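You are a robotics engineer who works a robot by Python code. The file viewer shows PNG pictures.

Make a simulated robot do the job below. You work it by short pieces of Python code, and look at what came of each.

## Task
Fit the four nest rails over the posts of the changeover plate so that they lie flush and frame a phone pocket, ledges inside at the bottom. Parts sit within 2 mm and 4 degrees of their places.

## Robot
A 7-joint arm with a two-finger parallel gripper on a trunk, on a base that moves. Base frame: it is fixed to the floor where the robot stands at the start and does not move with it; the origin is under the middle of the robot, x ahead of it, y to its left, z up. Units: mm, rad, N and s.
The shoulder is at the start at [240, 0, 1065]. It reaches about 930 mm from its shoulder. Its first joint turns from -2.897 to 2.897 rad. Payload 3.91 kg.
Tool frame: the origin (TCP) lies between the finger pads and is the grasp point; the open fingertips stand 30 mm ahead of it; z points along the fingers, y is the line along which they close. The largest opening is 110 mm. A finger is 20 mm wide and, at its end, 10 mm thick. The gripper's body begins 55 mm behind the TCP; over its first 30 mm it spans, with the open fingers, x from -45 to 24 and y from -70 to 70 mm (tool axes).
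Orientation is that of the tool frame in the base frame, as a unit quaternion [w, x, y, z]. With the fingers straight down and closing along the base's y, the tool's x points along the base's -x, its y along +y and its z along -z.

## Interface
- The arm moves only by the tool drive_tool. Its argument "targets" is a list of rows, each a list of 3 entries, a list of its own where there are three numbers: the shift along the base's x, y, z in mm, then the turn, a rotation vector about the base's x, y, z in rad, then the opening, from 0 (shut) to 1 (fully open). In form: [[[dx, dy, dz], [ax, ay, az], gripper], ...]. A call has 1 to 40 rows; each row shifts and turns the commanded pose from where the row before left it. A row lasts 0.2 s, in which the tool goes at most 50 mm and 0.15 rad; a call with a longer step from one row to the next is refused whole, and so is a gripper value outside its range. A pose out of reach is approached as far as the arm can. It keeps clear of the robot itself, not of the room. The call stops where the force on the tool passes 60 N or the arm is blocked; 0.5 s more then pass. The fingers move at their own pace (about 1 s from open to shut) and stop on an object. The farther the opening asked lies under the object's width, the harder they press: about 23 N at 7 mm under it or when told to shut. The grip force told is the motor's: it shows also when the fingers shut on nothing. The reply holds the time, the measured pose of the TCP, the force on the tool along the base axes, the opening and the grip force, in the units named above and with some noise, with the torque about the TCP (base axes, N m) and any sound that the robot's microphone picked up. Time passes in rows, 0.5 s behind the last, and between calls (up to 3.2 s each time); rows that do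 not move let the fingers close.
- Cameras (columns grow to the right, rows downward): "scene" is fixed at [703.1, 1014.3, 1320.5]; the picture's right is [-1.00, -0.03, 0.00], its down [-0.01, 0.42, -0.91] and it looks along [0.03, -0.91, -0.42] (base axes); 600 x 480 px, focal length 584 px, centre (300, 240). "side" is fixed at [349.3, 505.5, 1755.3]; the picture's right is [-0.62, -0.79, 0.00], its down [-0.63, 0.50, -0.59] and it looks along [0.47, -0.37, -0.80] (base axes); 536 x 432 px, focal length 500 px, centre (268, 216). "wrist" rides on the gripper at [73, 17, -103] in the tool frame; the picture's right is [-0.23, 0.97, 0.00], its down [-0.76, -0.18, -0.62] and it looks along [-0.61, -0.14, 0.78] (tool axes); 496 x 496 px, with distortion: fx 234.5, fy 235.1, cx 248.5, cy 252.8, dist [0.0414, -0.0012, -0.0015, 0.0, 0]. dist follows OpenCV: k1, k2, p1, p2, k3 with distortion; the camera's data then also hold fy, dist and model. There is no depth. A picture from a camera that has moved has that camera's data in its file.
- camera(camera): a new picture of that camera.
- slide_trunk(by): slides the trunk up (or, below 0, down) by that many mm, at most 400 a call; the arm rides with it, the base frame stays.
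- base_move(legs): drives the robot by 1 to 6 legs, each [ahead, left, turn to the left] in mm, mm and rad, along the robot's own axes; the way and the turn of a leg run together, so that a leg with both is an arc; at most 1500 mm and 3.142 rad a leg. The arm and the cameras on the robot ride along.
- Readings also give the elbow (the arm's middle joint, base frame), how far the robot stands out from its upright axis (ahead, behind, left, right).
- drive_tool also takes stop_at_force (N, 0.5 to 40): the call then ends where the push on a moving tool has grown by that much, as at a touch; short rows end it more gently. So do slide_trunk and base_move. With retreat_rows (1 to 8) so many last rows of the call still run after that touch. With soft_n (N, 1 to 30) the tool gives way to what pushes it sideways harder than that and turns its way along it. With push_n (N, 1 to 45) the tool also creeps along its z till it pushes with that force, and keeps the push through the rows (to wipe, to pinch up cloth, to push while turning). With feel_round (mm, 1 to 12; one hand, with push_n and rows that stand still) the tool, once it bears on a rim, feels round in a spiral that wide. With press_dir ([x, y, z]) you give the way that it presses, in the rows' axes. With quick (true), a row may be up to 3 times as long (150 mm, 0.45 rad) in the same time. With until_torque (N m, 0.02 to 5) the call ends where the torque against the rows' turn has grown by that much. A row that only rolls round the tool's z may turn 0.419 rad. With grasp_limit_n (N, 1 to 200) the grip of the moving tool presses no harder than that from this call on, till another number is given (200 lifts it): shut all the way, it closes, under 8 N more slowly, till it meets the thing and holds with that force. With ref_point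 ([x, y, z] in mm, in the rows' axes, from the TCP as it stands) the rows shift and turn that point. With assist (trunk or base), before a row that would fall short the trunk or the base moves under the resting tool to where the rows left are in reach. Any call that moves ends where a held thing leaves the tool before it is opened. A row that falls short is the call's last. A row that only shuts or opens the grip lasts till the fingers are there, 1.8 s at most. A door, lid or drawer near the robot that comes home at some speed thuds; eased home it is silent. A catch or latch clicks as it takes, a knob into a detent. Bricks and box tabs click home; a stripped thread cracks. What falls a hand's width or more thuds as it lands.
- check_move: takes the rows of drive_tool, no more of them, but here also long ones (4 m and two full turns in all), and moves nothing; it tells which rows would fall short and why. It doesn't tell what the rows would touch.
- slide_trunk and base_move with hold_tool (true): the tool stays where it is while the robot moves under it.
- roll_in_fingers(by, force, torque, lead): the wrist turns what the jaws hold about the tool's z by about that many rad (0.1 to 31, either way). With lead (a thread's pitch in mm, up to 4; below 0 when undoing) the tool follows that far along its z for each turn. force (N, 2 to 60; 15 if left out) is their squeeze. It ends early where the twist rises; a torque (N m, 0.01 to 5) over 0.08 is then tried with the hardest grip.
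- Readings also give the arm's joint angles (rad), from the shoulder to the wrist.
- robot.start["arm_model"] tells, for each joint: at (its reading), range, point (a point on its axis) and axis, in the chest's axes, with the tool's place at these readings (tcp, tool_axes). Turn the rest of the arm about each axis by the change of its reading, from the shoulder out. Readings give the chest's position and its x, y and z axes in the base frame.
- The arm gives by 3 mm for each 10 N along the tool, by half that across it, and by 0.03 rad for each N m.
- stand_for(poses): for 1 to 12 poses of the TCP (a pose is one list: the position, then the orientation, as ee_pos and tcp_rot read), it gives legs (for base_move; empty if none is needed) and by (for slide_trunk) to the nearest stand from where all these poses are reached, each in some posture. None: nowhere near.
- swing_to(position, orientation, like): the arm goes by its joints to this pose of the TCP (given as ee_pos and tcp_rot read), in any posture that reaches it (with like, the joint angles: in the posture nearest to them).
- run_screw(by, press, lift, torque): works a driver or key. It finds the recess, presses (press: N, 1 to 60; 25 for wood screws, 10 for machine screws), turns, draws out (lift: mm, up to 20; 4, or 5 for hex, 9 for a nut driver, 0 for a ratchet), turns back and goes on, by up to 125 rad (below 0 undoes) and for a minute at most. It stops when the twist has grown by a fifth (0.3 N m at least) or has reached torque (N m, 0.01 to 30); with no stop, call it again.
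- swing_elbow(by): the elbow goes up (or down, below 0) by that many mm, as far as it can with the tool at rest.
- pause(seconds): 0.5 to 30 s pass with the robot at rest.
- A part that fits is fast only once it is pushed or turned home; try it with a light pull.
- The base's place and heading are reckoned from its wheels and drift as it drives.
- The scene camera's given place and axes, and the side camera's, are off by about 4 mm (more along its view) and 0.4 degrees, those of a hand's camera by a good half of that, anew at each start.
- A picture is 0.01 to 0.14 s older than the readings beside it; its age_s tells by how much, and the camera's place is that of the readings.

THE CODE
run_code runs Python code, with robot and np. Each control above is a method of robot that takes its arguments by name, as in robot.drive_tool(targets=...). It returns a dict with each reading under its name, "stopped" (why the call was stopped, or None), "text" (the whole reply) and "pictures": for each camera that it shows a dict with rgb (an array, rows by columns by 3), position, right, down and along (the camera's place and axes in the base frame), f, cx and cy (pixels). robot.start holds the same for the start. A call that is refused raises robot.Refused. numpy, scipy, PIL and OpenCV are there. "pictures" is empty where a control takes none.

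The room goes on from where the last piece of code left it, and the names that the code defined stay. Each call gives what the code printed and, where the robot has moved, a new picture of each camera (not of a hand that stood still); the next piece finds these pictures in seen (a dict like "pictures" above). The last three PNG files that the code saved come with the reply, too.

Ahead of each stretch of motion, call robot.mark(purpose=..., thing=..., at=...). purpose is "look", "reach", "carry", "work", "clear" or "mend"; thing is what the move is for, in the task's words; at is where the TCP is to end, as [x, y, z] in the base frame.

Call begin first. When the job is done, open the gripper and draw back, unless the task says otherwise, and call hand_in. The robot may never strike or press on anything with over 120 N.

Request:
begin()

```text
The code runs in /workdir/runs/start0.
t: 0.0
ee_pos: [515.0, 209.1, 1191.8]
tcp_rot: [0.0, 0.0, 1.0, 0.0]
force: [-1.5, 0.6, -0.6]
ft_torque: [-0.01, 0.02, -0.02]
grip_width: 110.3
finger_force: 0.1
joint angles: [0.473, 2.023, -0.93, 1.894, -0.888, 1.95, -1.431]
elbow: [533.0, -120.9, 1240.5]
trunk travel left (down, up): [-580.0, 102.0]
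robot x, y, heading: [-1.8, 1.4, -0.003]
stands out: [605.0, 340.0, 340.0, 340.0]
chest position: [140.5, -0.6, 1065.0]
chest axes: [[1.0, 0.0, 0.0], [0.0, 1.0, 0.0], [0.0, 0.0, 1.0]]
at 0 s; pictures: scene, wrist, side
```

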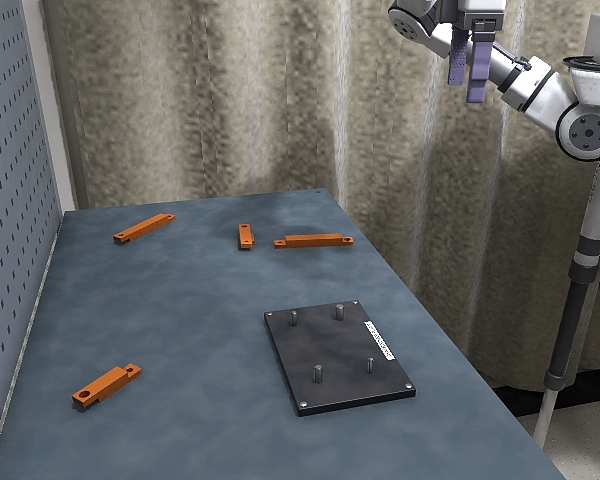

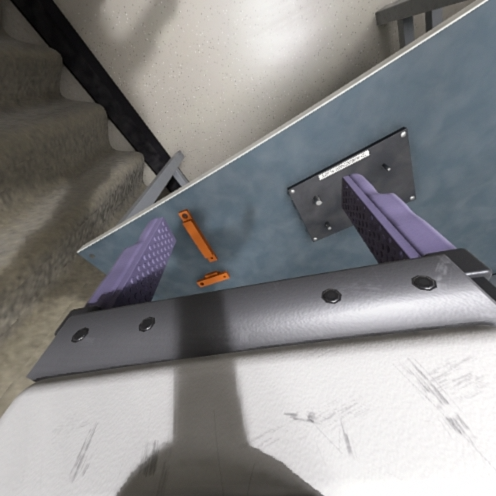

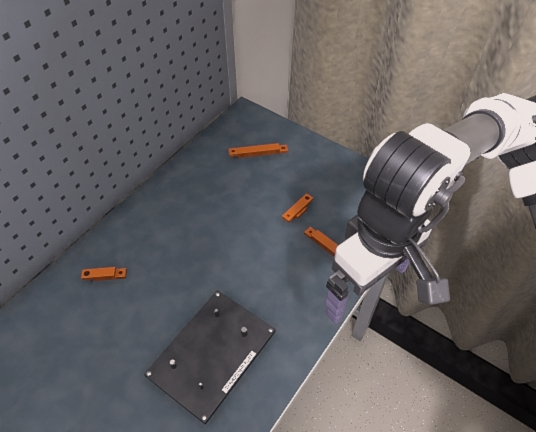

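```python
import numpy as np, cv2
from PIL import Image
S=robot.start
print(S.keys())
for k,v in S['pictures'].items():
    print(k,{a:(b if a!='rgb' else b.shape) for a,b in v.items()})
print(S['arm_model'])
def crop(p,box,s,name):
    im=Image.fromarray(p['rgb'] if isinstance(p,dict) else p).crop(box)
    im=im.resize((im.width*s,im.height*s),Image.BICUBIC); im.save(name); return im
crop(S['pictures']['scene'],(90,195,370,275),5,'a.png')
crop(S['pictures']['scene'],(240,280,440,430),6,'b.png')
crop(S['pictures']['scene'],(50,340,170,430),8,'c.png')
```

```text
dict_keys(['stopped', 'text', 't', 'ee_pos', 'tcp_rot', 'force', 'ft_torque', 'grip_width', 'finger_force', 'joint angles', 'elbow', 'trunk travel left (down, up)', 'robot x, y, heading', 'stands out', 'chest position', 'chest axes', 'pictures', 'arm_model'])
scene {'position': array([ 703.1, 1014.3, 1320.5]), 'right': array([-0.9996, -0.0299,  0.    ]), 'down': array([-0.0126,  0.422 , -0.9065]), 'along': array([ 0.0271, -0.9061, -0.4222]), 'f': 583.8, 'cx': 300.0, 'cy': 240.0, 'age_s': 0.057, 'rgb': (480, 600, 3)}
wrist {'position': array([ 442.1,  224.9, 1293.1]), 'right': array([0.2287, 0.9735, 0.0015]), 'down': array([ 0.7604, -0.1796,  0.6242]), 'along': array([ 0.6079, -0.1415, -0.7813]), 'f': 234.5, 'cx': 248.5, 'cy': 252.8, 'fy': 235.1, 'dist': array([ 0.0414, -0.0012, -0.0015,  0.    ,  0.    ]), 'model': 'radial', 'age_s': 0.029, 'rgb': (496, 496, 3)}
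side {'position': array([ 349.3,  505.5, 1755.3]), 'right': array([-0.6169, -0.7871,  0.    ]), 'down': array([-0.6331,  0.4962, -0.594 ]), 'along': array([ 0.4676, -0.3664, -0.8044]), 'f': 500.2, 'cx': 268.0, 'cy': 216.0, 'age_s': 0.054, 'rgb': (432, 536, 3)}
{'at': [0.47281, 2.02353, -0.93009, 1.89403, -0.8889, 1.94988, -1.43152], 'range': [[-2.86234, 2.86234], [-1.15192, 2.16421], [-2.56563, 2.56563], [0.03491, 2.56563], [-2.86234, 2.86234], [-2.00713, 2.00713], [-3.00197, 3.00197]], 'point': [[100.0, 0.0, 100.0], [100.0, 0.0, 0.0], [186.5, -44.2, 47.2], [392.9, -118.0, 176.4], [406.3, -16.4, 239.8], [374.7, 208.7, 330.6], [374.7, 208.8, 260.6]], 'axis': [[0.0, 0.0, -1.0], [-0.4554, -0.8903, 0.0], [0.8006, -0.4095, 0.4374], [-0.5844, -0.3725, 0.7209], [-0.1289, 0.9197, 0.3707], [-0.9903, -0.1387, -0.0002], [0.0001, 0.0007, -1.0]], 'slides': [False, False, False, False, False, False, False], 'tcp': [374.8, 208.9, 125.6], 'tool_axes': [[-1.0, 0.0002, -0.0001], [0.0002, 1.0, 0.0007], [0.0001, 0.0007, -1.0]]}
at 0 s; pictures: a.png, b.png, c.png
```

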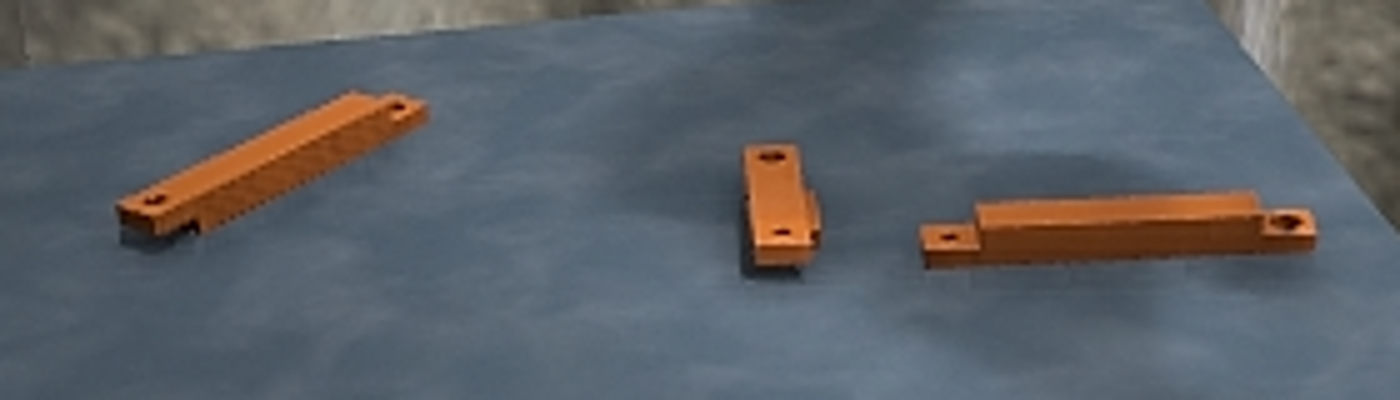

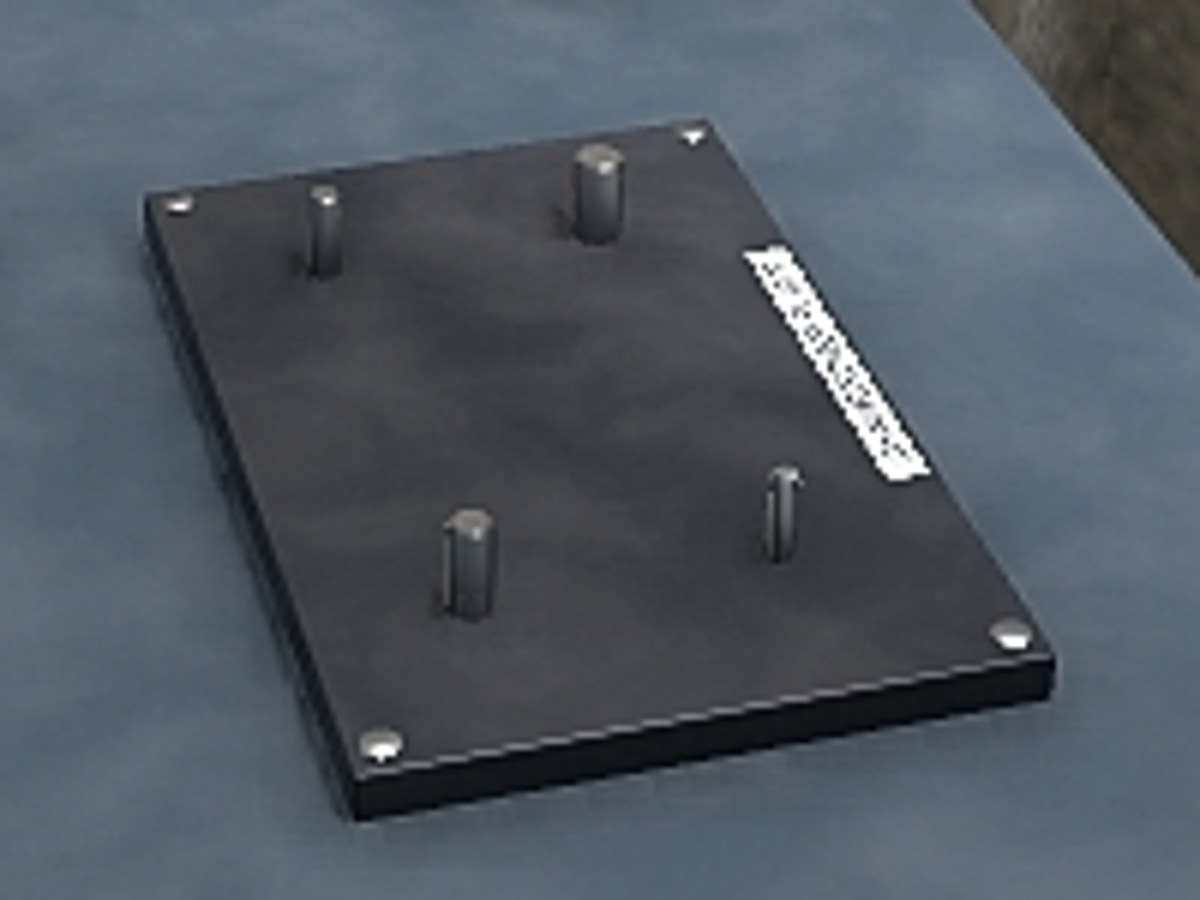

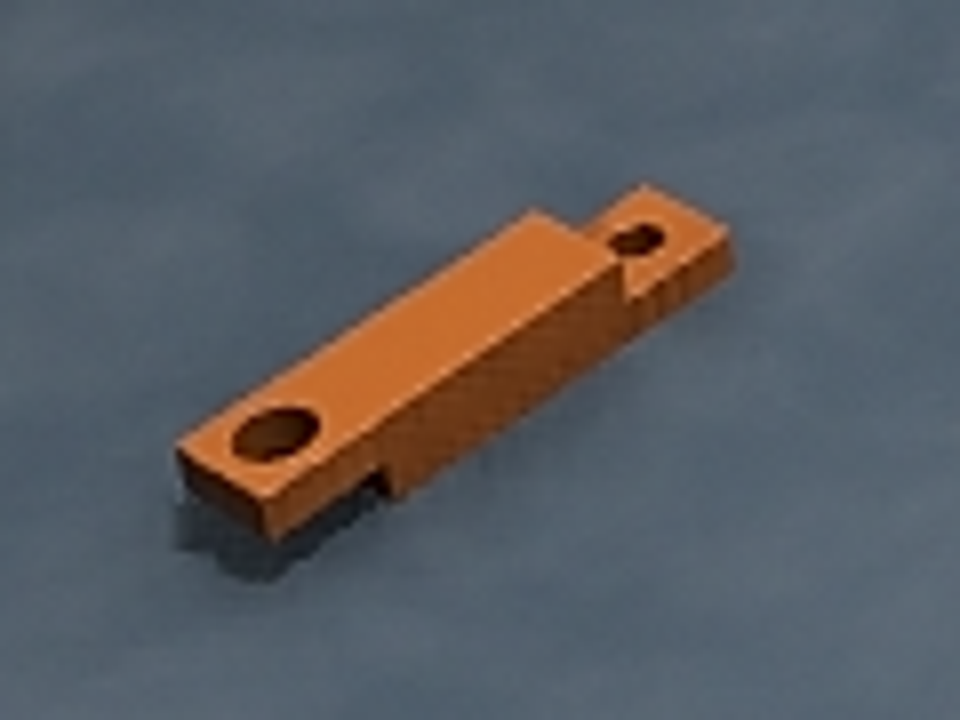

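```python
crop(S['pictures']['side'],(215,130,355,270),8,'a.png')
crop(S['pictures']['side'],(70,250,290,430),5,'b.png')
crop(S['pictures']['wrist'],(160,110,430,300),5,'c.png')
```

```text
at 0 s; pictures: a.png, b.png, c.png
```

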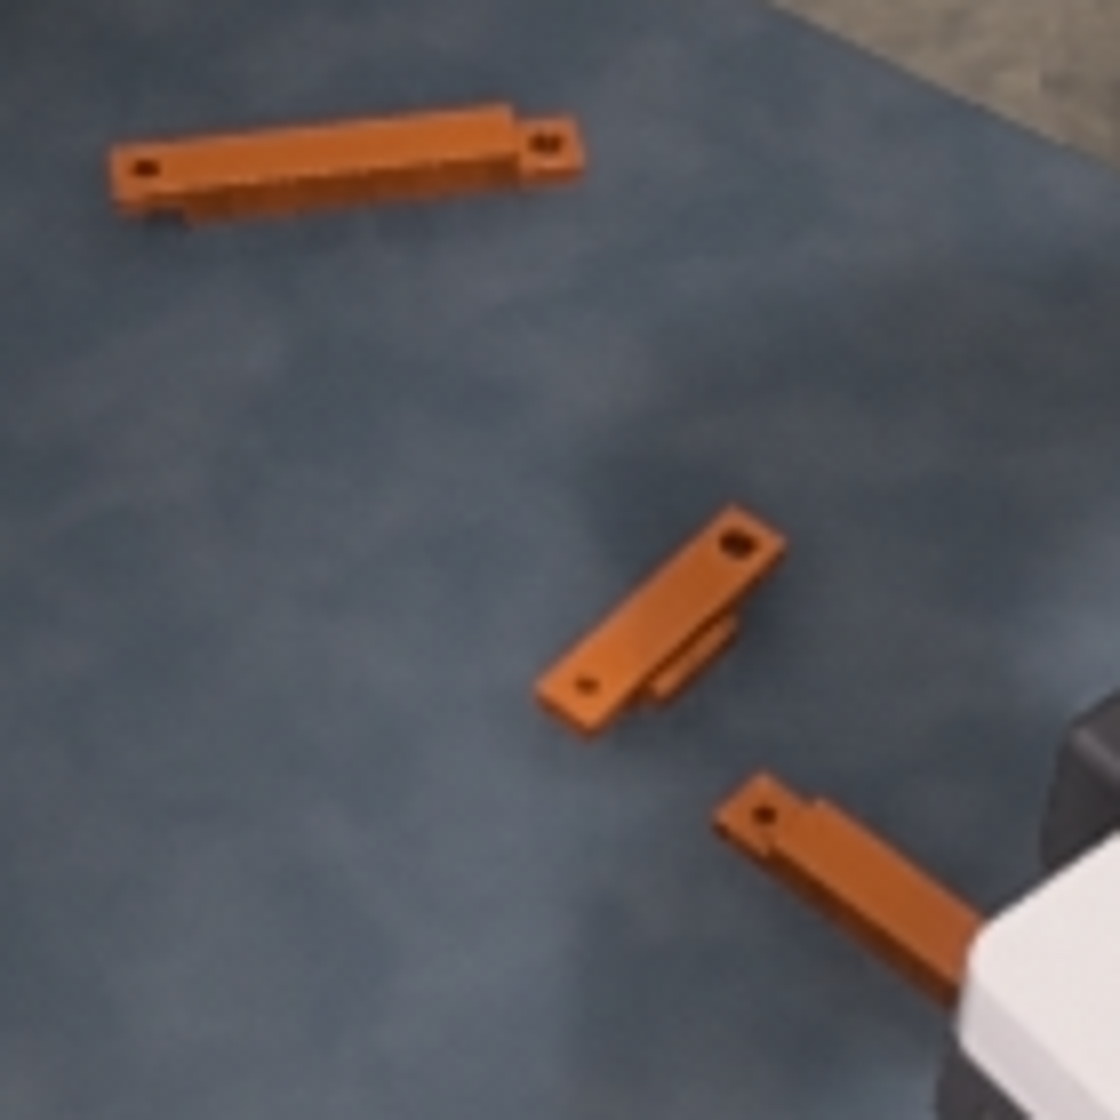

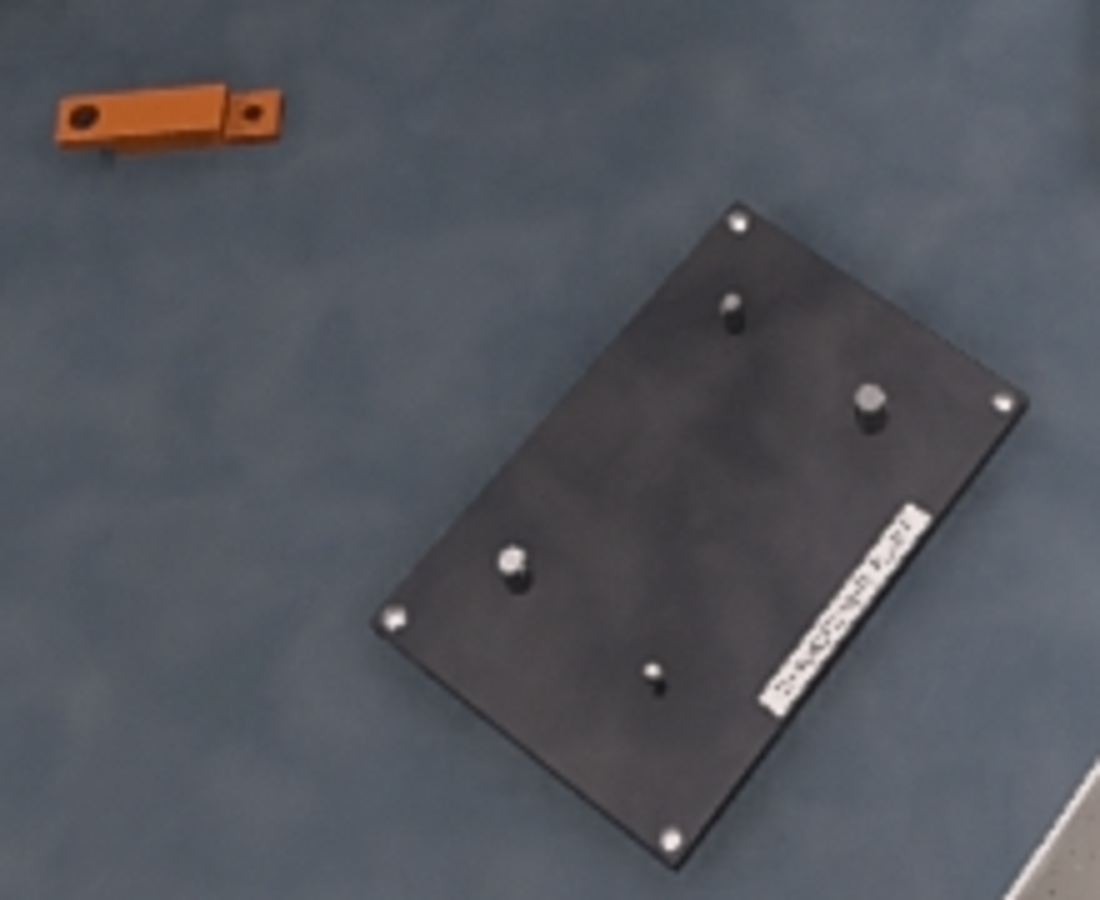

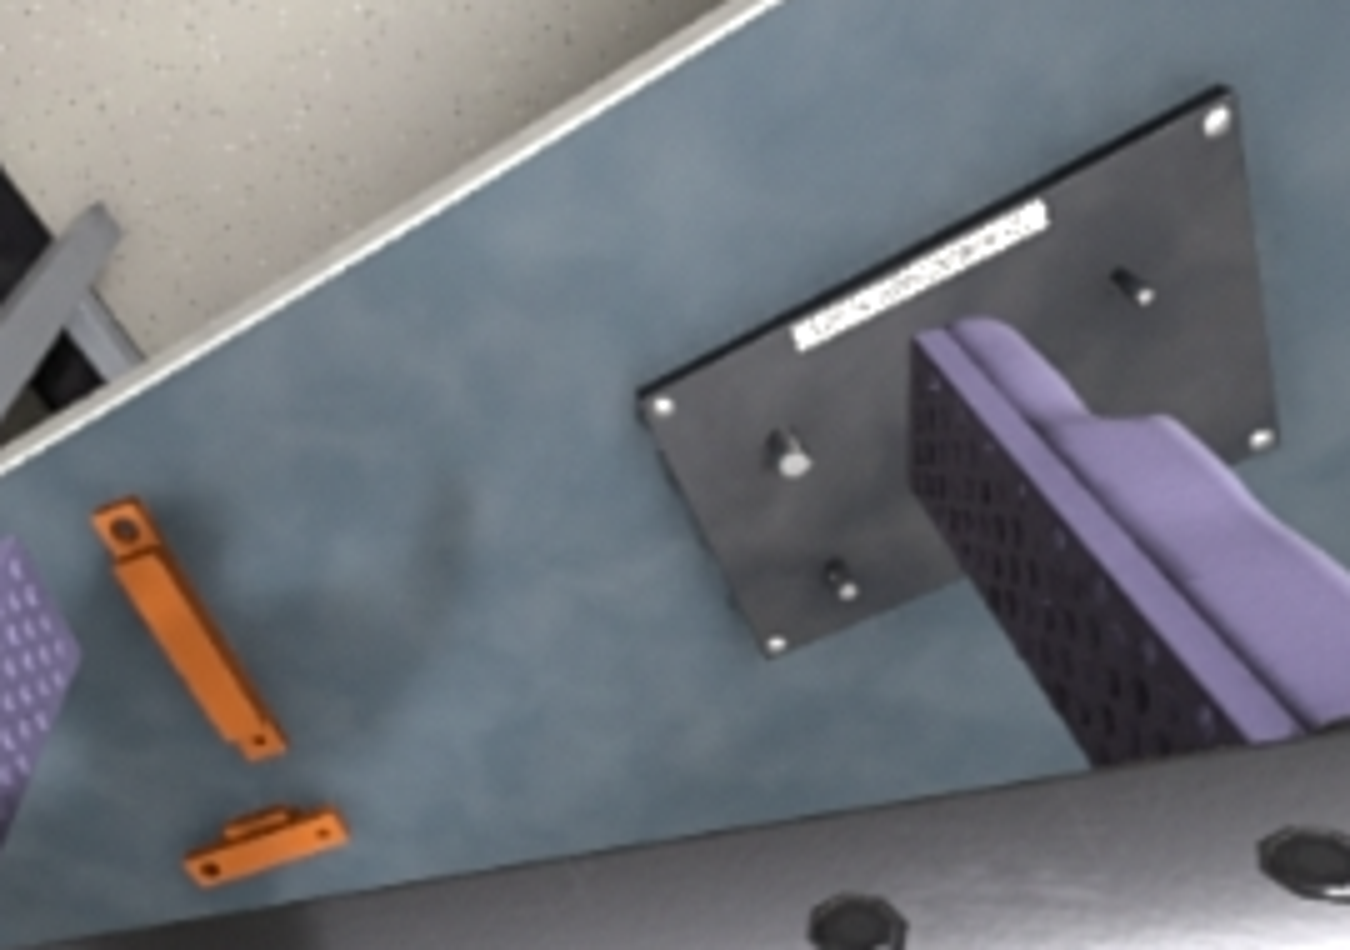

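```python
from scipy.spatial.transform import Rotation as Rot
from scipy.optimize import least_squares
def grab(cam,n=8):
    rs=[robot.camera(camera=cam) for i in range(n)]
    ps=[r['pictures'][cam] for r in rs]
    p=dict(ps[-1]); p['f32']=np.mean([q['rgb'].astype(np.float32) for q in ps],0); p['rgb']=np.clip(p['f32']+.5,0,255).astype(np.uint8)
    for k in ('position','right','down','along'): p[k]=np.mean([q[k] for q in ps],0)
    p['rs']=[{k:v for k,v in r.items() if k!='pictures'} for r in rs]
    p['pos_all']=np.array([q['position'] for q in ps])
    return p
P0={c:grab(c) for c in ('scene','side','wrist')}
print(P0['wrist']['rs'][-1]); print(P0['wrist']['pos_all'])
def ray(p,uv):
    u,v=uv
    x=(u-p['cx'])/p['f']; y=(v-p['cy'])/p.get('fy',p['f'])
    if 'dist' in p:
        K=np.array([[p['f'],0,p['cx']],[0,p['fy'],p['cy']],[0,0,1]])
        x,y=cv2.undistortPoints(np.array([[[u,v]]],float),K,np.array(p['dist'],float))[0,0]
    d=x*p['right']+y*p['down']+p['along']; return p['position'],d/np.linalg.norm(d)
def tri(obs):
    A=np.zeros((3,3));b=np.zeros(3);R=[]
    for p,uv in obs:
        o,d=ray(p,uv);M=np.eye(3)-np.outer(d,d);A+=M;b+=M@o;R.append((M,o))
    X=np.linalg.solve(A,b); return X,[round(float(np.linalg.norm(M@(X-o))),1) for M,o in R]
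def onz(p,uv,z):
    o,d=ray(p,uv); return o+d*(z-o[2])/d[2]
def c2(box,s,xy): return (box[0]+xy[0]/s, box[1]+xy[1]/s)
sa=lambda x,y:c2((90,195),5,(x,y)); sb=lambda x,y:c2((240,280),6,(x,y)); sc=lambda x,y:c2((50,340),8,(x,y))
da=lambda x,y:c2((215,130),8,(x,y)); db=lambda x,y:c2((70,250),5,(x,y)); wc=lambda x,y:c2((160,110),5,(x,y))
F={'sA':(sb(692,133),db(1002,403),wc(662,405)),'sB':(sb(179,203),db(738,221),wc(776,643)),'sC':(sb(380,743),db(394,618),wc(1260,438)),'sD':(sb(1011,632),db(671,840),wc(1216,120)),
'A':(sb(599,156),db(870,398),wc(794,463)),'B':(sb(323,194),db(731,302),wc(848,590)),'C':(sb(470,521),db(512,560),None),'D':(sb(785,474),db(652,670),wc(1144,295)),
'r1s':(sa(950,237),da(764,814),wc(259,740)),'r1b':(sa(1286,220),None,wc(124,529)),
'r3s':(sa(781,232),da(587,684),wc(322,832)),'r3b':(sa(771,156),da(737,543),wc(209,868)),
'r2hi':(sa(154,200),da(146,167),None),'r2lo':(sa(396,106),da(546,144),None),
'r4hi':(sc(276,434),db(84,117),None),'r4lo':(sc(636,239),db(253,113),None)}
X0={}
for k,v in F.items():
    obs=[(P0[c],uv) for c,uv in zip(('scene','side','wrist'),v) if uv is not None]
    X,e=tri(obs); X0[k]=X; print(k,X.round(1),e)
for a,b in ('AB','BC','CD','DA',('r1s','r1b'),('r3s','r3b'),('r2hi','r2lo'),('r4hi','r4lo')):
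    d=X0[b]-X0[a]; print(a,b,np.linalg.norm(d[:2]).round(1),np.degrees(np.arctan2(d[1],d[0])).round(1))
crop(P0['scene'],(90,195,370,275),5,'a.png')
crop(P0['wrist'],(160,190,260,300),10,'b.png')
crop(P0['wrist'],(280,120,430,250),8,'c.png')
```

```text
{'stopped': None, 'text': 'taken', 'taken': ''}
[[ 442.1  224.9 1293.1]
 [ 442.1  224.9 1293.1]
 [ 442.1  224.9 1293.1]
 [ 442.1  224.9 1293.1]
 [ 442.1  224.9 1293.1]
 [ 442.1  224.9 1293.1]
 [ 442.1  224.9 1293.1]
 [ 442.1  224.9 1293.1]]
sA [645.7 264.5 871.1] [2.5, 3.9, 1.7]
sB [769.5 299.8 870.2] [1.7, 4.3, 2.7]
sC [716.8 485.7 867.2] [1.8, 4.0, 2.2]
sD [592.6 449.7 867.8] [2.7, 3.6, 1.4]
A [670.6 307.5 890.6] [2.6, 3.8, 1.4]
B [733.9 325.9 890. ] [1.8, 4.0, 2.2]
C [701.  443.5 889. ] [3.2, 3.2]
D [637.1 425.4 887.9] [3.2, 4.3, 1.3]
r1s [769.5  59.1 870.6] [1.7, 4.4, 2.9]
r1b [646.1  44.8 872.2] [0.3, 0.3]
r3s [828.7  72.4 877.4] [1.1, 4.3, 3.6]
r3b [839.4   9.3 878.8] [1.2, 4.7, 4.5]
r2hi [1061.3   52.6  879.2] [1.9, 1.9]
r2lo [997.4 -50.8 874.4] [2.5, 2.5]
r4hi [972.3 481.1 871.9] [2.5, 2.5]
r4lo [936.5 425.9 865.1] [2.4, 2.4]
A B 66.0 16.2
B C 122.2 105.6
C D 66.4 -164.2
D A 122.6 -74.1
r1s r1b 124.2 -173.4
r3s r3b 64.0 -80.3
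r2hi r2lo 121.6 -121.7
r4hi r4lo 65.8 -123.0
at 0 s; pictures: a.png, b.png, c.png
```

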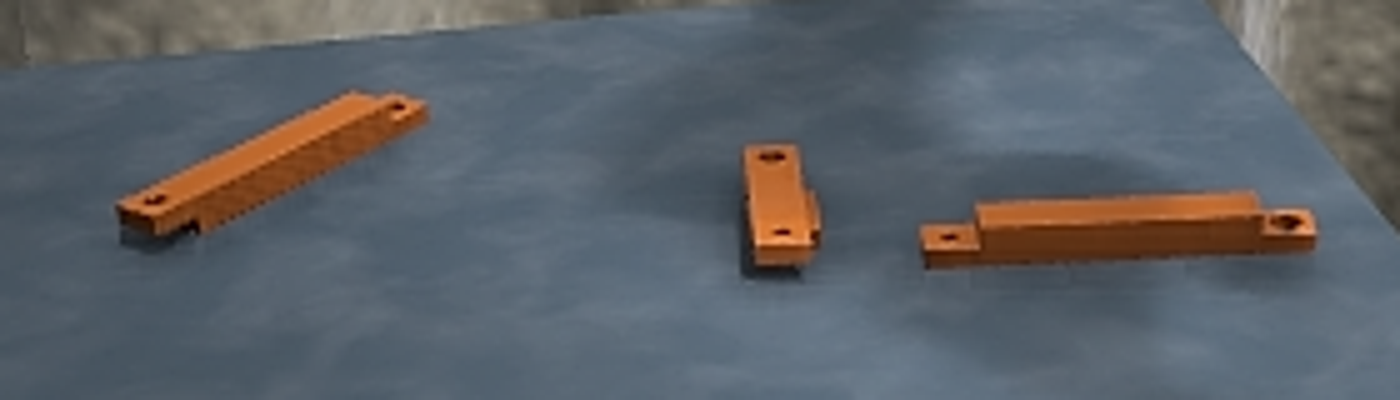

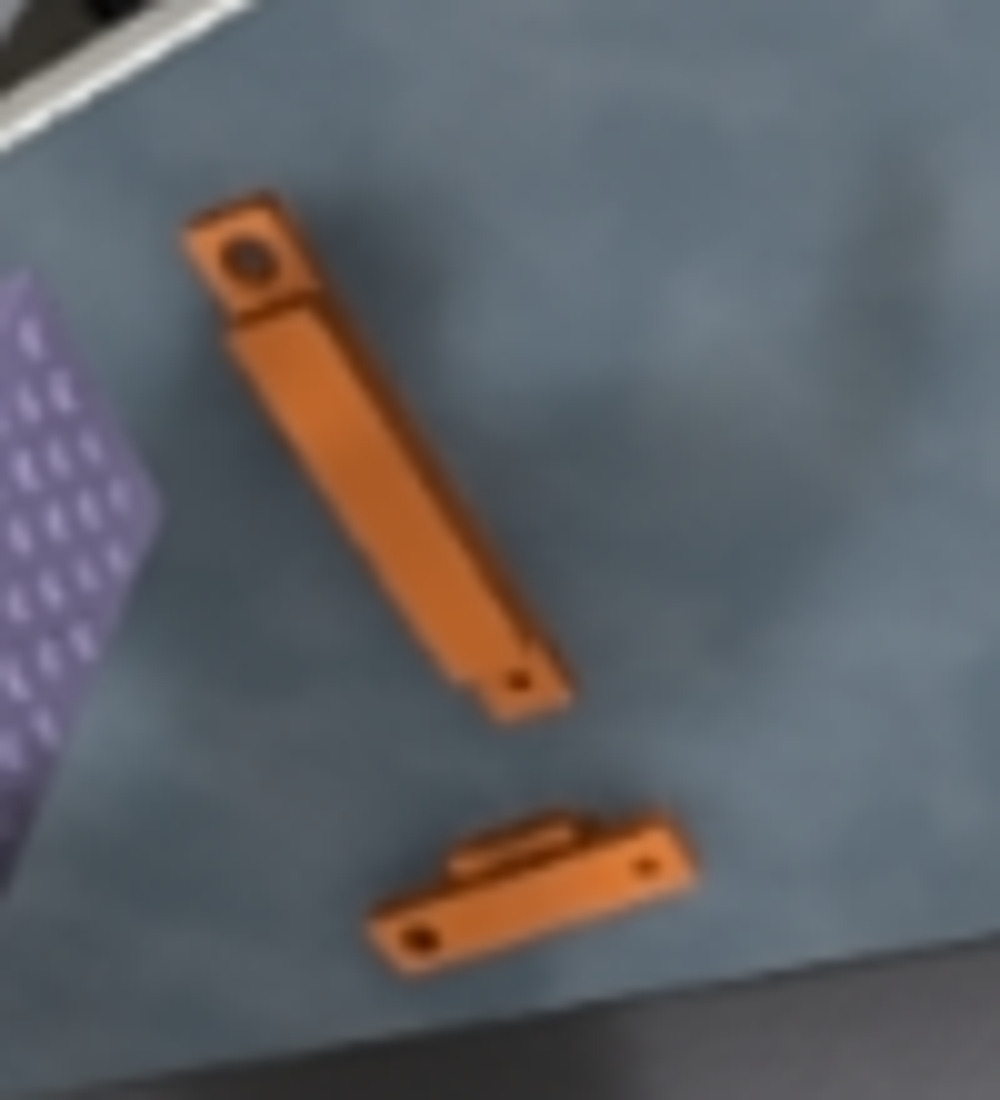

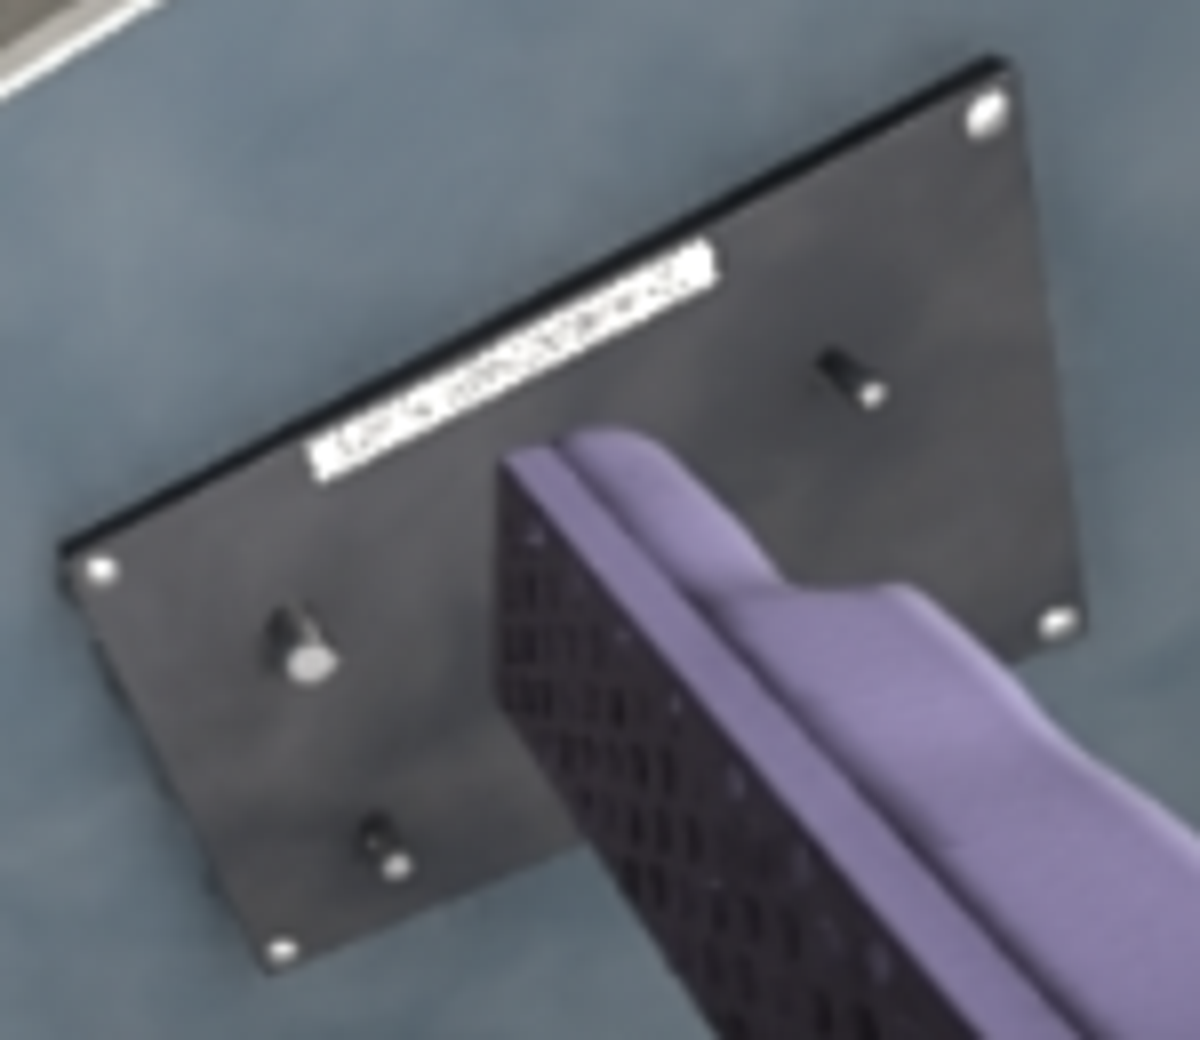

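```python
for uv in [(327,189),(400,278),(480,375),(560,473),(66,211),(30,330),(0,430)]: print('scene',uv,onz(P0['scene'],uv,860).round(0))
for uv in [(78,254),(200,182),(350,93),(485,5)]: print('wrist',uv,onz(P0['wrist'],uv,860).round(0))
R0=Rot.from_quat([0,1,0,0])
def Rpsi(deg): return Rot.from_euler('z',deg,degrees=True)*R0
def wxyz(R): q=R.as_quat(); return [float(q[3]),float(q[0]),float(q[1]),float(q[2])]
def Rq(q): return Rot.from_quat([q[1],q[2],q[3],q[0]])
mid=lambda a,b:(X0[a]+X0[b])[:2]/2
def pose(xy,z,psi): return [float(xy[0]),float(xy[1]),float(z)]+wxyz(Rpsi(psi))
for first in ((6.6,105.8),(-173.4,-74.2)):
    poses=[pose(mid('r1s','r1b'),897,first[0]),pose(mid('A','D'),907,first[1]),pose(mid('r4hi','r4lo'),897,-123),pose(mid('r4hi','r4lo'),980,-123),pose(mid('A','B'),907,16),pose(mid('r2hi','r2lo'),897,58.3),pose(mid('r2hi','r2lo'),980,58.3),pose(mid('B','C'),907,-74.2),pose(mid('r3s','r3b'),897,-80.3),pose(mid('C','D'),907,16)]
    print(robot.stand_for(poses=poses)['text'])
print(S['text'])
```

```text
scene (327, 189) [ 679. -254.  860.]
scene (400, 278) [564. 169. 860.]
scene (480, 375) [496. 418. 860.]
scene (560, 473) [455. 573. 860.]
scene (66, 211) [1226. -103.  860.]
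scene (30, 330) [1103.  336.  860.]
scene (0, 430) [1048.  531.  860.]
wrist (78, 254) [ 692. -240.  860.]
wrist (200, 182) [591.  96. 860.]
wrist (350, 93) [515. 366. 860.]
wrist (485, 5) [467. 520. 860.]
legs: [[225.0, 75.0, 0.0], [0.0, 0.0, 0.262]]
by: 100.0
legs: [[225.0, 75.0, 0.0], [0.0, 0.0, 0.262]]
by: 100.0
t: 0.0
ee_pos: [515.0, 209.1, 1191.8]
tcp_rot: [0.0, 0.0, 1.0, 0.0]
force: [-1.5, 0.6, -0.6]
ft_torque: [-0.01, 0.02, -0.02]
grip_width: 110.3
finger_force: 0.1
joint angles: [0.473, 2.023, -0.93, 1.894, -0.888, 1.95, -1.431]
elbow: [533.0, -120.9, 1240.5]
trunk travel left (down, up): [-580.0, 102.0]
robot x, y, heading: [-1.8, 1.4, -0.003]
stands out: [605.0, 340.0, 340.0, 340.0]
chest position: [140.5, -0.6, 1065.0]
chest axes: [[1.0, 0.0, 0.0], [0.0, 1.0, 0.0], [0.0, 0.0, 1.0]]
at 0 s; pictures: scene, wrist, side
```

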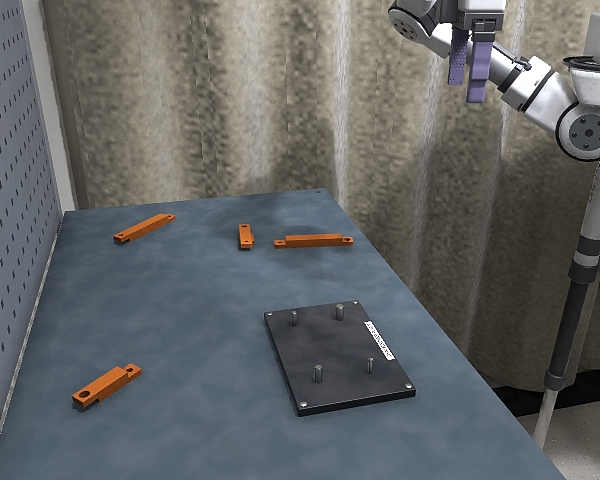

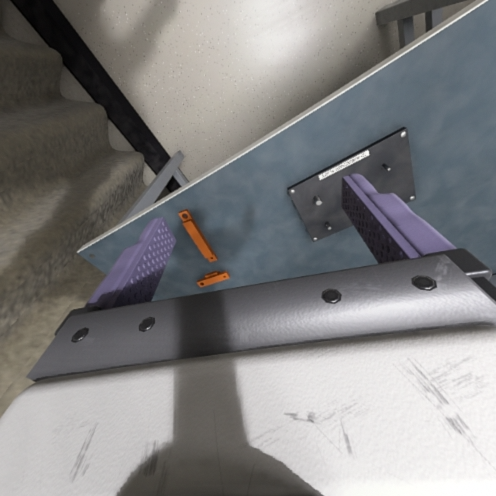

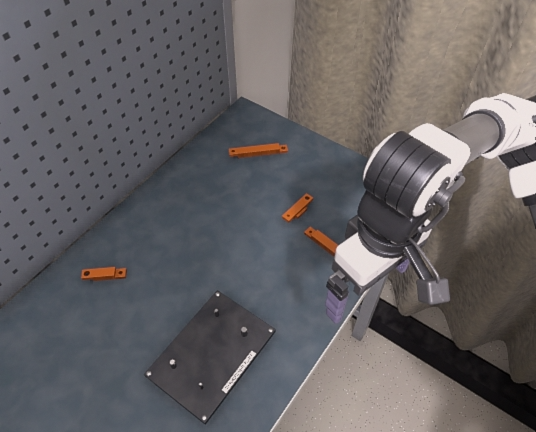

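```python
print('leg foot',onz(P0['side'],(358,340),0).round(0))
def rel(base,xy,z,psi,dz=0):
    c,s=np.cos(base[2]),np.sin(base[2]); d=np.array(xy)-base[:2]
    return np.array([c*d[0]+s*d[1],-s*d[0]+c*d[1],z-dz]),psi-np.degrees(base[2])
def test(base,seq,dz=0):
    base=np.array(base,float); p=np.array(S['ee_pos']); a=0; rows=[]
    for xy,z,psi in seq:
        q,b=rel(base,xy,z,psi,dz); rows.append([list(map(float,q-p)),[0,0,float(np.radians(b-a))],1]); p=q;a=b
    try: return robot.check_move(targets=rows)['text']
    except Exception as e: return str(e)
for base in ([225,75,.262],[190,100,.262],[160,100,.262],[170,130,0.1]):
  for f in ((6.6,105.8),(-173.4,-74.2)):
    seq=[(mid('r1s','r1b'),897,f[0]),(mid('A','D'),907,f[1]),(mid('r4hi','r4lo'),897,-123),(mid('A','B'),907,16),(mid('r2hi','r2lo'),897,58.3),(mid('B','C'),907,-74.2),(mid('r3s','r3b'),897,-80.3)]
    for dz in (0,100):
        print(base,f,dz,test(base,seq,dz))
```

```text
leg foot [ 718. -205.    0.]
[225, 75, 0.262] (6.6, 105.8) 0 would fall short: row 1, 2, 5, 6 (row 1: joint 4 at its end (1 is at the shoulder); short by 140.0 mm and 0.052 rad; another posture of the arm reaches the last pose; with assist the robot looks for a place from which the rows are in reach)
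[225, 75, 0.262] (6.6, 105.8) 100 would fall short: row 1, 2, 5, 6 (row 1: joint 4 at its end (1 is at the shoulder); short by 244.0 mm and 0.07 rad; another posture of the arm reaches the last pose; with assist the robot looks for a place from which the rows are in reach)
[225, 75, 0.262] (-173.4, -74.2) 0 would fall short: row 1, 2, 5, 6 (row 1: joint 4 at its end (1 is at the shoulder); short by 149.0 mm and 1.047 rad; another posture of the arm reaches the last pose; with assist the robot looks for a place from which the rows are in reach)
[225, 75, 0.262] (-173.4, -74.2) 100 would fall short: row 1, 2, 5, 6 (row 1: joint 4 at its end (1 is at the shoulder); short by 244.0 mm and 1.501 rad; another posture of the arm reaches the last pose; with assist the robot looks for a place from which the rows are in reach)
[190, 100, 0.262] (6.6, 105.8) 0 would fall short: row 2, 5, 6 (row 2: joint 4 at its end (1 is at the shoulder); short by 221.0 mm and 1.187 rad; another posture of the arm reaches the last pose; with assist the robot looks for a place from which the rows are in reach)
[190, 100, 0.262] (6.6, 105.8) 100 would fall short: row 1, 2, 5, 6 (row 1: joint 4 at its end (1 is at the shoulder); short by 197.0 mm and 0.052 rad; another posture of the arm reaches the last pose; with assist the robot looks for a place from which the rows are in reach)
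[190, 100, 0.262] (-173.4, -74.2) 0 would fall short: row 2, 5, 6 (row 2: joint 4 at its end (1 is at the shoulder); short by 212.0 mm and 1.152 rad; another posture of the arm reaches the last pose; with assist the robot looks for a place from which the rows are in reach)
[190, 100, 0.262] (-173.4, -74.2) 100 would fall short: row 1, 2, 5, 6 (row 1: joint 4 at its end (1 is at the shoulder); short by 203.0 mm and 1.204 rad; another posture of the arm reaches the last pose; with assist the robot looks for a place from which the rows are in reach)
[160, 100, 0.262] (6.6, 105.8) 0 would fall short: row 2, 5, 6 (row 2: joint 6, 7 at its end (1 is at the shoulder); short by 27.0 mm and 0.157 rad; another posture of the arm reaches the last pose; with assist the robot looks for a place from which the rows are in reach)
[160, 100, 0.262] (6.6, 105.8) 100 would fall short: row 2, 5, 6 (row 2: joint 7 at its end (1 is at the shoulder); short by 27.0 mm and 0.14 rad; another posture of the arm reaches the last pose; with assist the robot looks for a place from which the rows are in reach)
[160, 100, 0.262] (-173.4, -74.2) 0 would fall short: row 5, 6 (row 5: joint 7 at its end (1 is at the shoulder); short by 187.0 mm and 0.314 rad; another posture of the arm reaches the last pose; with assist the robot looks for a place from which the rows are in reach)
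[160, 100, 0.262] (-173.4, -74.2) 100 would fall short: row 5, 6 (row 5: joint 7 at its end (1 is at the shoulder); short by 188.0 mm and 0.314 rad; another posture of the arm reaches the last pose; with assist the robot looks for a place from which the rows are in reach)
[170, 130, 0.1] (6.6, 105.8) 0 would fall short: row 2, 5, 6 (row 2: joint 6, 7 at its end (1 is at the shoulder); short by 8.0 mm and 0.052 rad; another posture of the arm reaches the last pose; with assist the robot looks for a place from which the rows are in reach)
[170, 130, 0.1] (6.6, 105.8) 100 would fall short: row 2, 5, 6 (row 2: joint 7 at its end (1 is at the shoulder); short by 6.0 mm and 0.035 rad; another posture of the arm reaches the last pose; with assist the robot looks for a place from which the rows are in reach)
[170, 130, 0.1] (-173.4, -74.2) 0 would fall short: row 5, 6 (row 5: joint 7 at its end (1 is at the shoulder); short by 176.0 mm and 0.297 rad; another posture of the arm reaches the last pose; with assist the robot looks for a place from which the rows are in reach)
[170, 130, 0.1] (-173.4, -74.2) 100 would fall short: row 5, 6 (row 5: joint 7 at its end (1 is at the shoulder); short by 176.0 mm and 0.297 rad; another posture of the arm reaches the last pose; with assist the robot looks for a place from which the rows are in reach)
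at 0 s; pictures: scene, wrist, side
```

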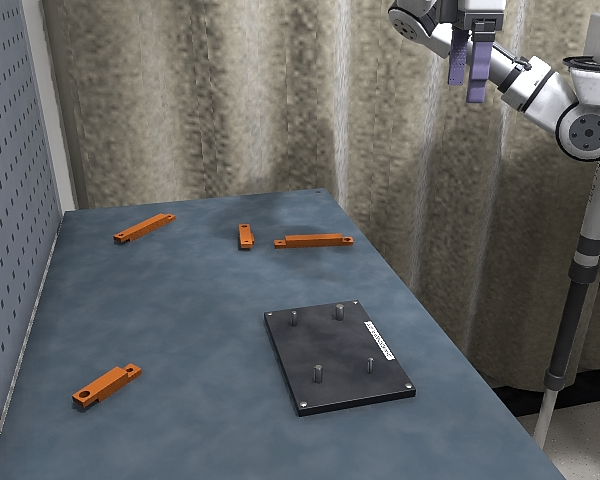

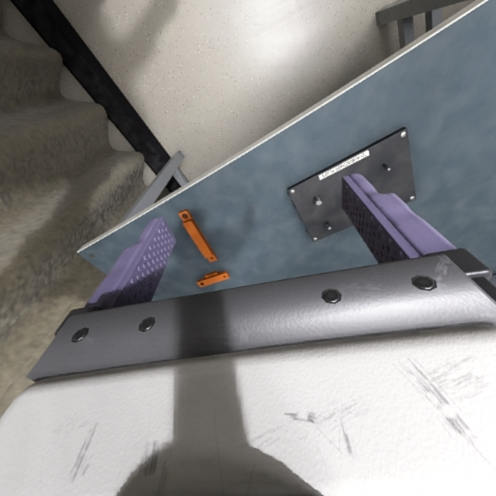

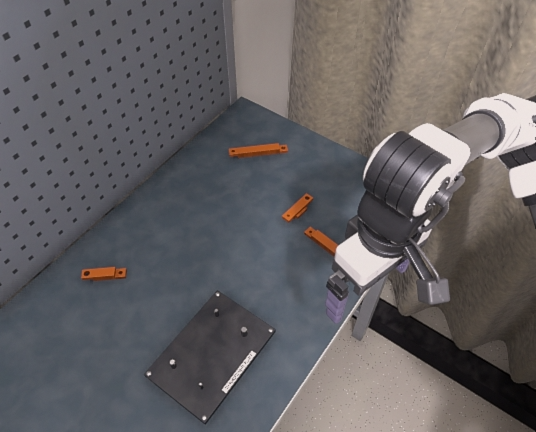

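```python
AM=S['arm_model']; q0=np.array(AM['at']); rng=np.array(AM['range']); pts=np.array(AM['point']); axs=np.array(AM['axis']); axs/=np.linalg.norm(axs,axis=1)[:,None]
def fk(q):
    R=np.eye(3);t=np.zeros(3);J=[]
    for i in range(7):
        J.append(R@pts[i]+t)
        Ri=Rot.from_rotvec(axs[i]*(q[i]-q0[i])).as_matrix()
        t=t+R@(pts[i]-Ri@pts[i]);R=R@Ri
    return R@np.array(AM['tcp'])+t,R@np.array(AM['tool_axes']).T,J
for a in (0.035,0.3,0.6,1.0,2.0,2.3,2.565):
    q=q0.copy();q[3]=a;print(a,np.linalg.norm(fk(q)[2][5]-pts[1]).round(0))
for base in ([160,100,.262],[140,100,.262],[150,150,0.0],[130,150,0.0],[140,200,0.0],[130,100,0.262],[150,60,0.262],[150,140,.262]):
    b=np.array(base,float); sh=b[:2]+240*np.array([np.cos(b[2]),np.sin(b[2])])
    print(base,'edge',(588.6-b[:2]@[.9636,.267]).round(0),[int(np.linalg.norm(m-sh)) for m in (mid('r1s','r1b'),mid('A','D'),mid('A','B'),mid('r4hi','r4lo'),mid('r2hi','r2lo'))])
    seq=[(mid('r1s','r1b'),897,-173.4),(mid('A','D'),907,-74.2),(mid('r4hi','r4lo'),897,-123),(mid('A','B'),907,16),(mid('r2hi','r2lo'),897,-121.7),(mid('B','C'),907,-254.2),(mid('r3s','r3b'),897,-260.3)]
    seq2=[(mid('r1s','r1b'),997,-100),(mid('r2hi','r2lo'),897,-121.7),(mid('B','C'),907,-254.2),(mid('r3s','r3b'),897,-260.3),(mid('C','D'),907,-164)]
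    for dz in (0,):
        print('   ',dz,test(base,seq[:5],dz)); print('   ',dz,test(base,seq2,dz))
```

```text
0.035 721.0
0.3 722.0
0.6 709.0
1.0 666.0
2.0 448.0
2.3 359.0
2.565 272.0
[160, 100, 0.262] edge 408.0 [334, 332, 346, 633, 657]
    0 every row is in reach
    0 every row is in reach
[140, 100, 0.262] edge 427.0 [353, 348, 364, 651, 676]
    0 every row is in reach
    0 every row is in reach
[150, 150, 0.0] edge 404.0 [332, 341, 353, 640, 656]
    0 every row is in reach
    0 every row is in reach
[130, 150, 0.0] edge 423.0 [351, 356, 371, 658, 675]
    0 every row is in reach
    0 every row is in reach
[140, 200, 0.0] edge 400.0 [359, 320, 342, 627, 679]
    0 every row is in reach
    0 every row is in reach
[130, 100, 0.262] edge 437.0 [363, 356, 373, 660, 686]
    0 every row is in reach
    0 every row is in reach
[150, 60, 0.262] edge 428.0 [333, 365, 374, 661, 658]
    0 every row is in reach
    0 every row is in reach
[150, 140, 0.262] edge 407.0 [358, 317, 340, 625, 678]
    0 every row is in reach
    0 every row is in reach
at 0 s; pictures: scene, wrist, side
```

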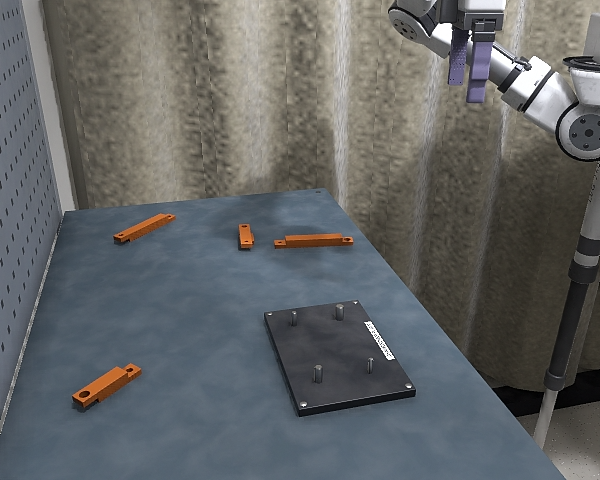

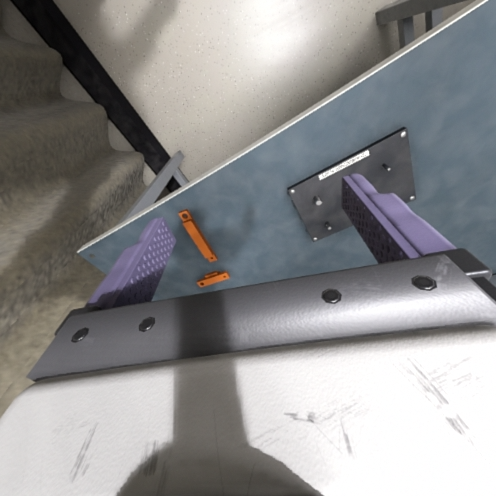

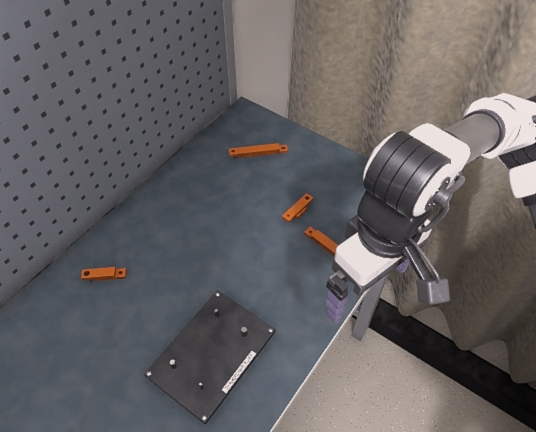

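```python
robot.mark(purpose="reach",thing="first nest rail (long, both laps low)",at=[708,52,897])
r=robot.base_move(legs=[[158,86,0.262]])
print(r['text'])
P1={c:grab(c) for c in ('scene','side','wrist')}
print({k:v for k,v in P1['wrist'].items() if k in('position','right','down','along')})
crop(P1['wrist'],(60,120,360,320),4,'a.png')
```

```text
t: 1.8
ee_pos: [591.0, 439.5, 1190.2]
tcp_rot: [0.0, -0.127, 0.992, 0.0]
force: [0.6, -0.4, -0.1]
ft_torque: [-0.02, 0.02, 0.0]
grip_width: 110.3
finger_force: 0.1
joint angles: [0.473, 2.023, -0.93, 1.894, -0.888, 1.95, -1.431]
elbow: [689.0, 128.1, 1242.4]
trunk travel left (down, up): [-580.0, 102.0]
robot x, y, heading: [148.4, 106.4, 0.257]
stands out: [605.0, 340.0, 340.0, 340.0]
chest position: [282.3, 142.9, 1064.7]
chest axes: [[0.967, 0.2548, -0.0003], [-0.2548, 0.967, -0.0002], [0.0003, 0.0003, 1.0]]
{'position': array([ 514.8,  437.7, 1294.2]), 'right': array([-0.0283,  0.9996,  0.0011]), 'down': array([0.7819, 0.0215, 0.623 ]), 'along': array([ 0.6227,  0.0185, -0.7822])}
at 2 s; pictures: scene, wrist, side, a.png
```

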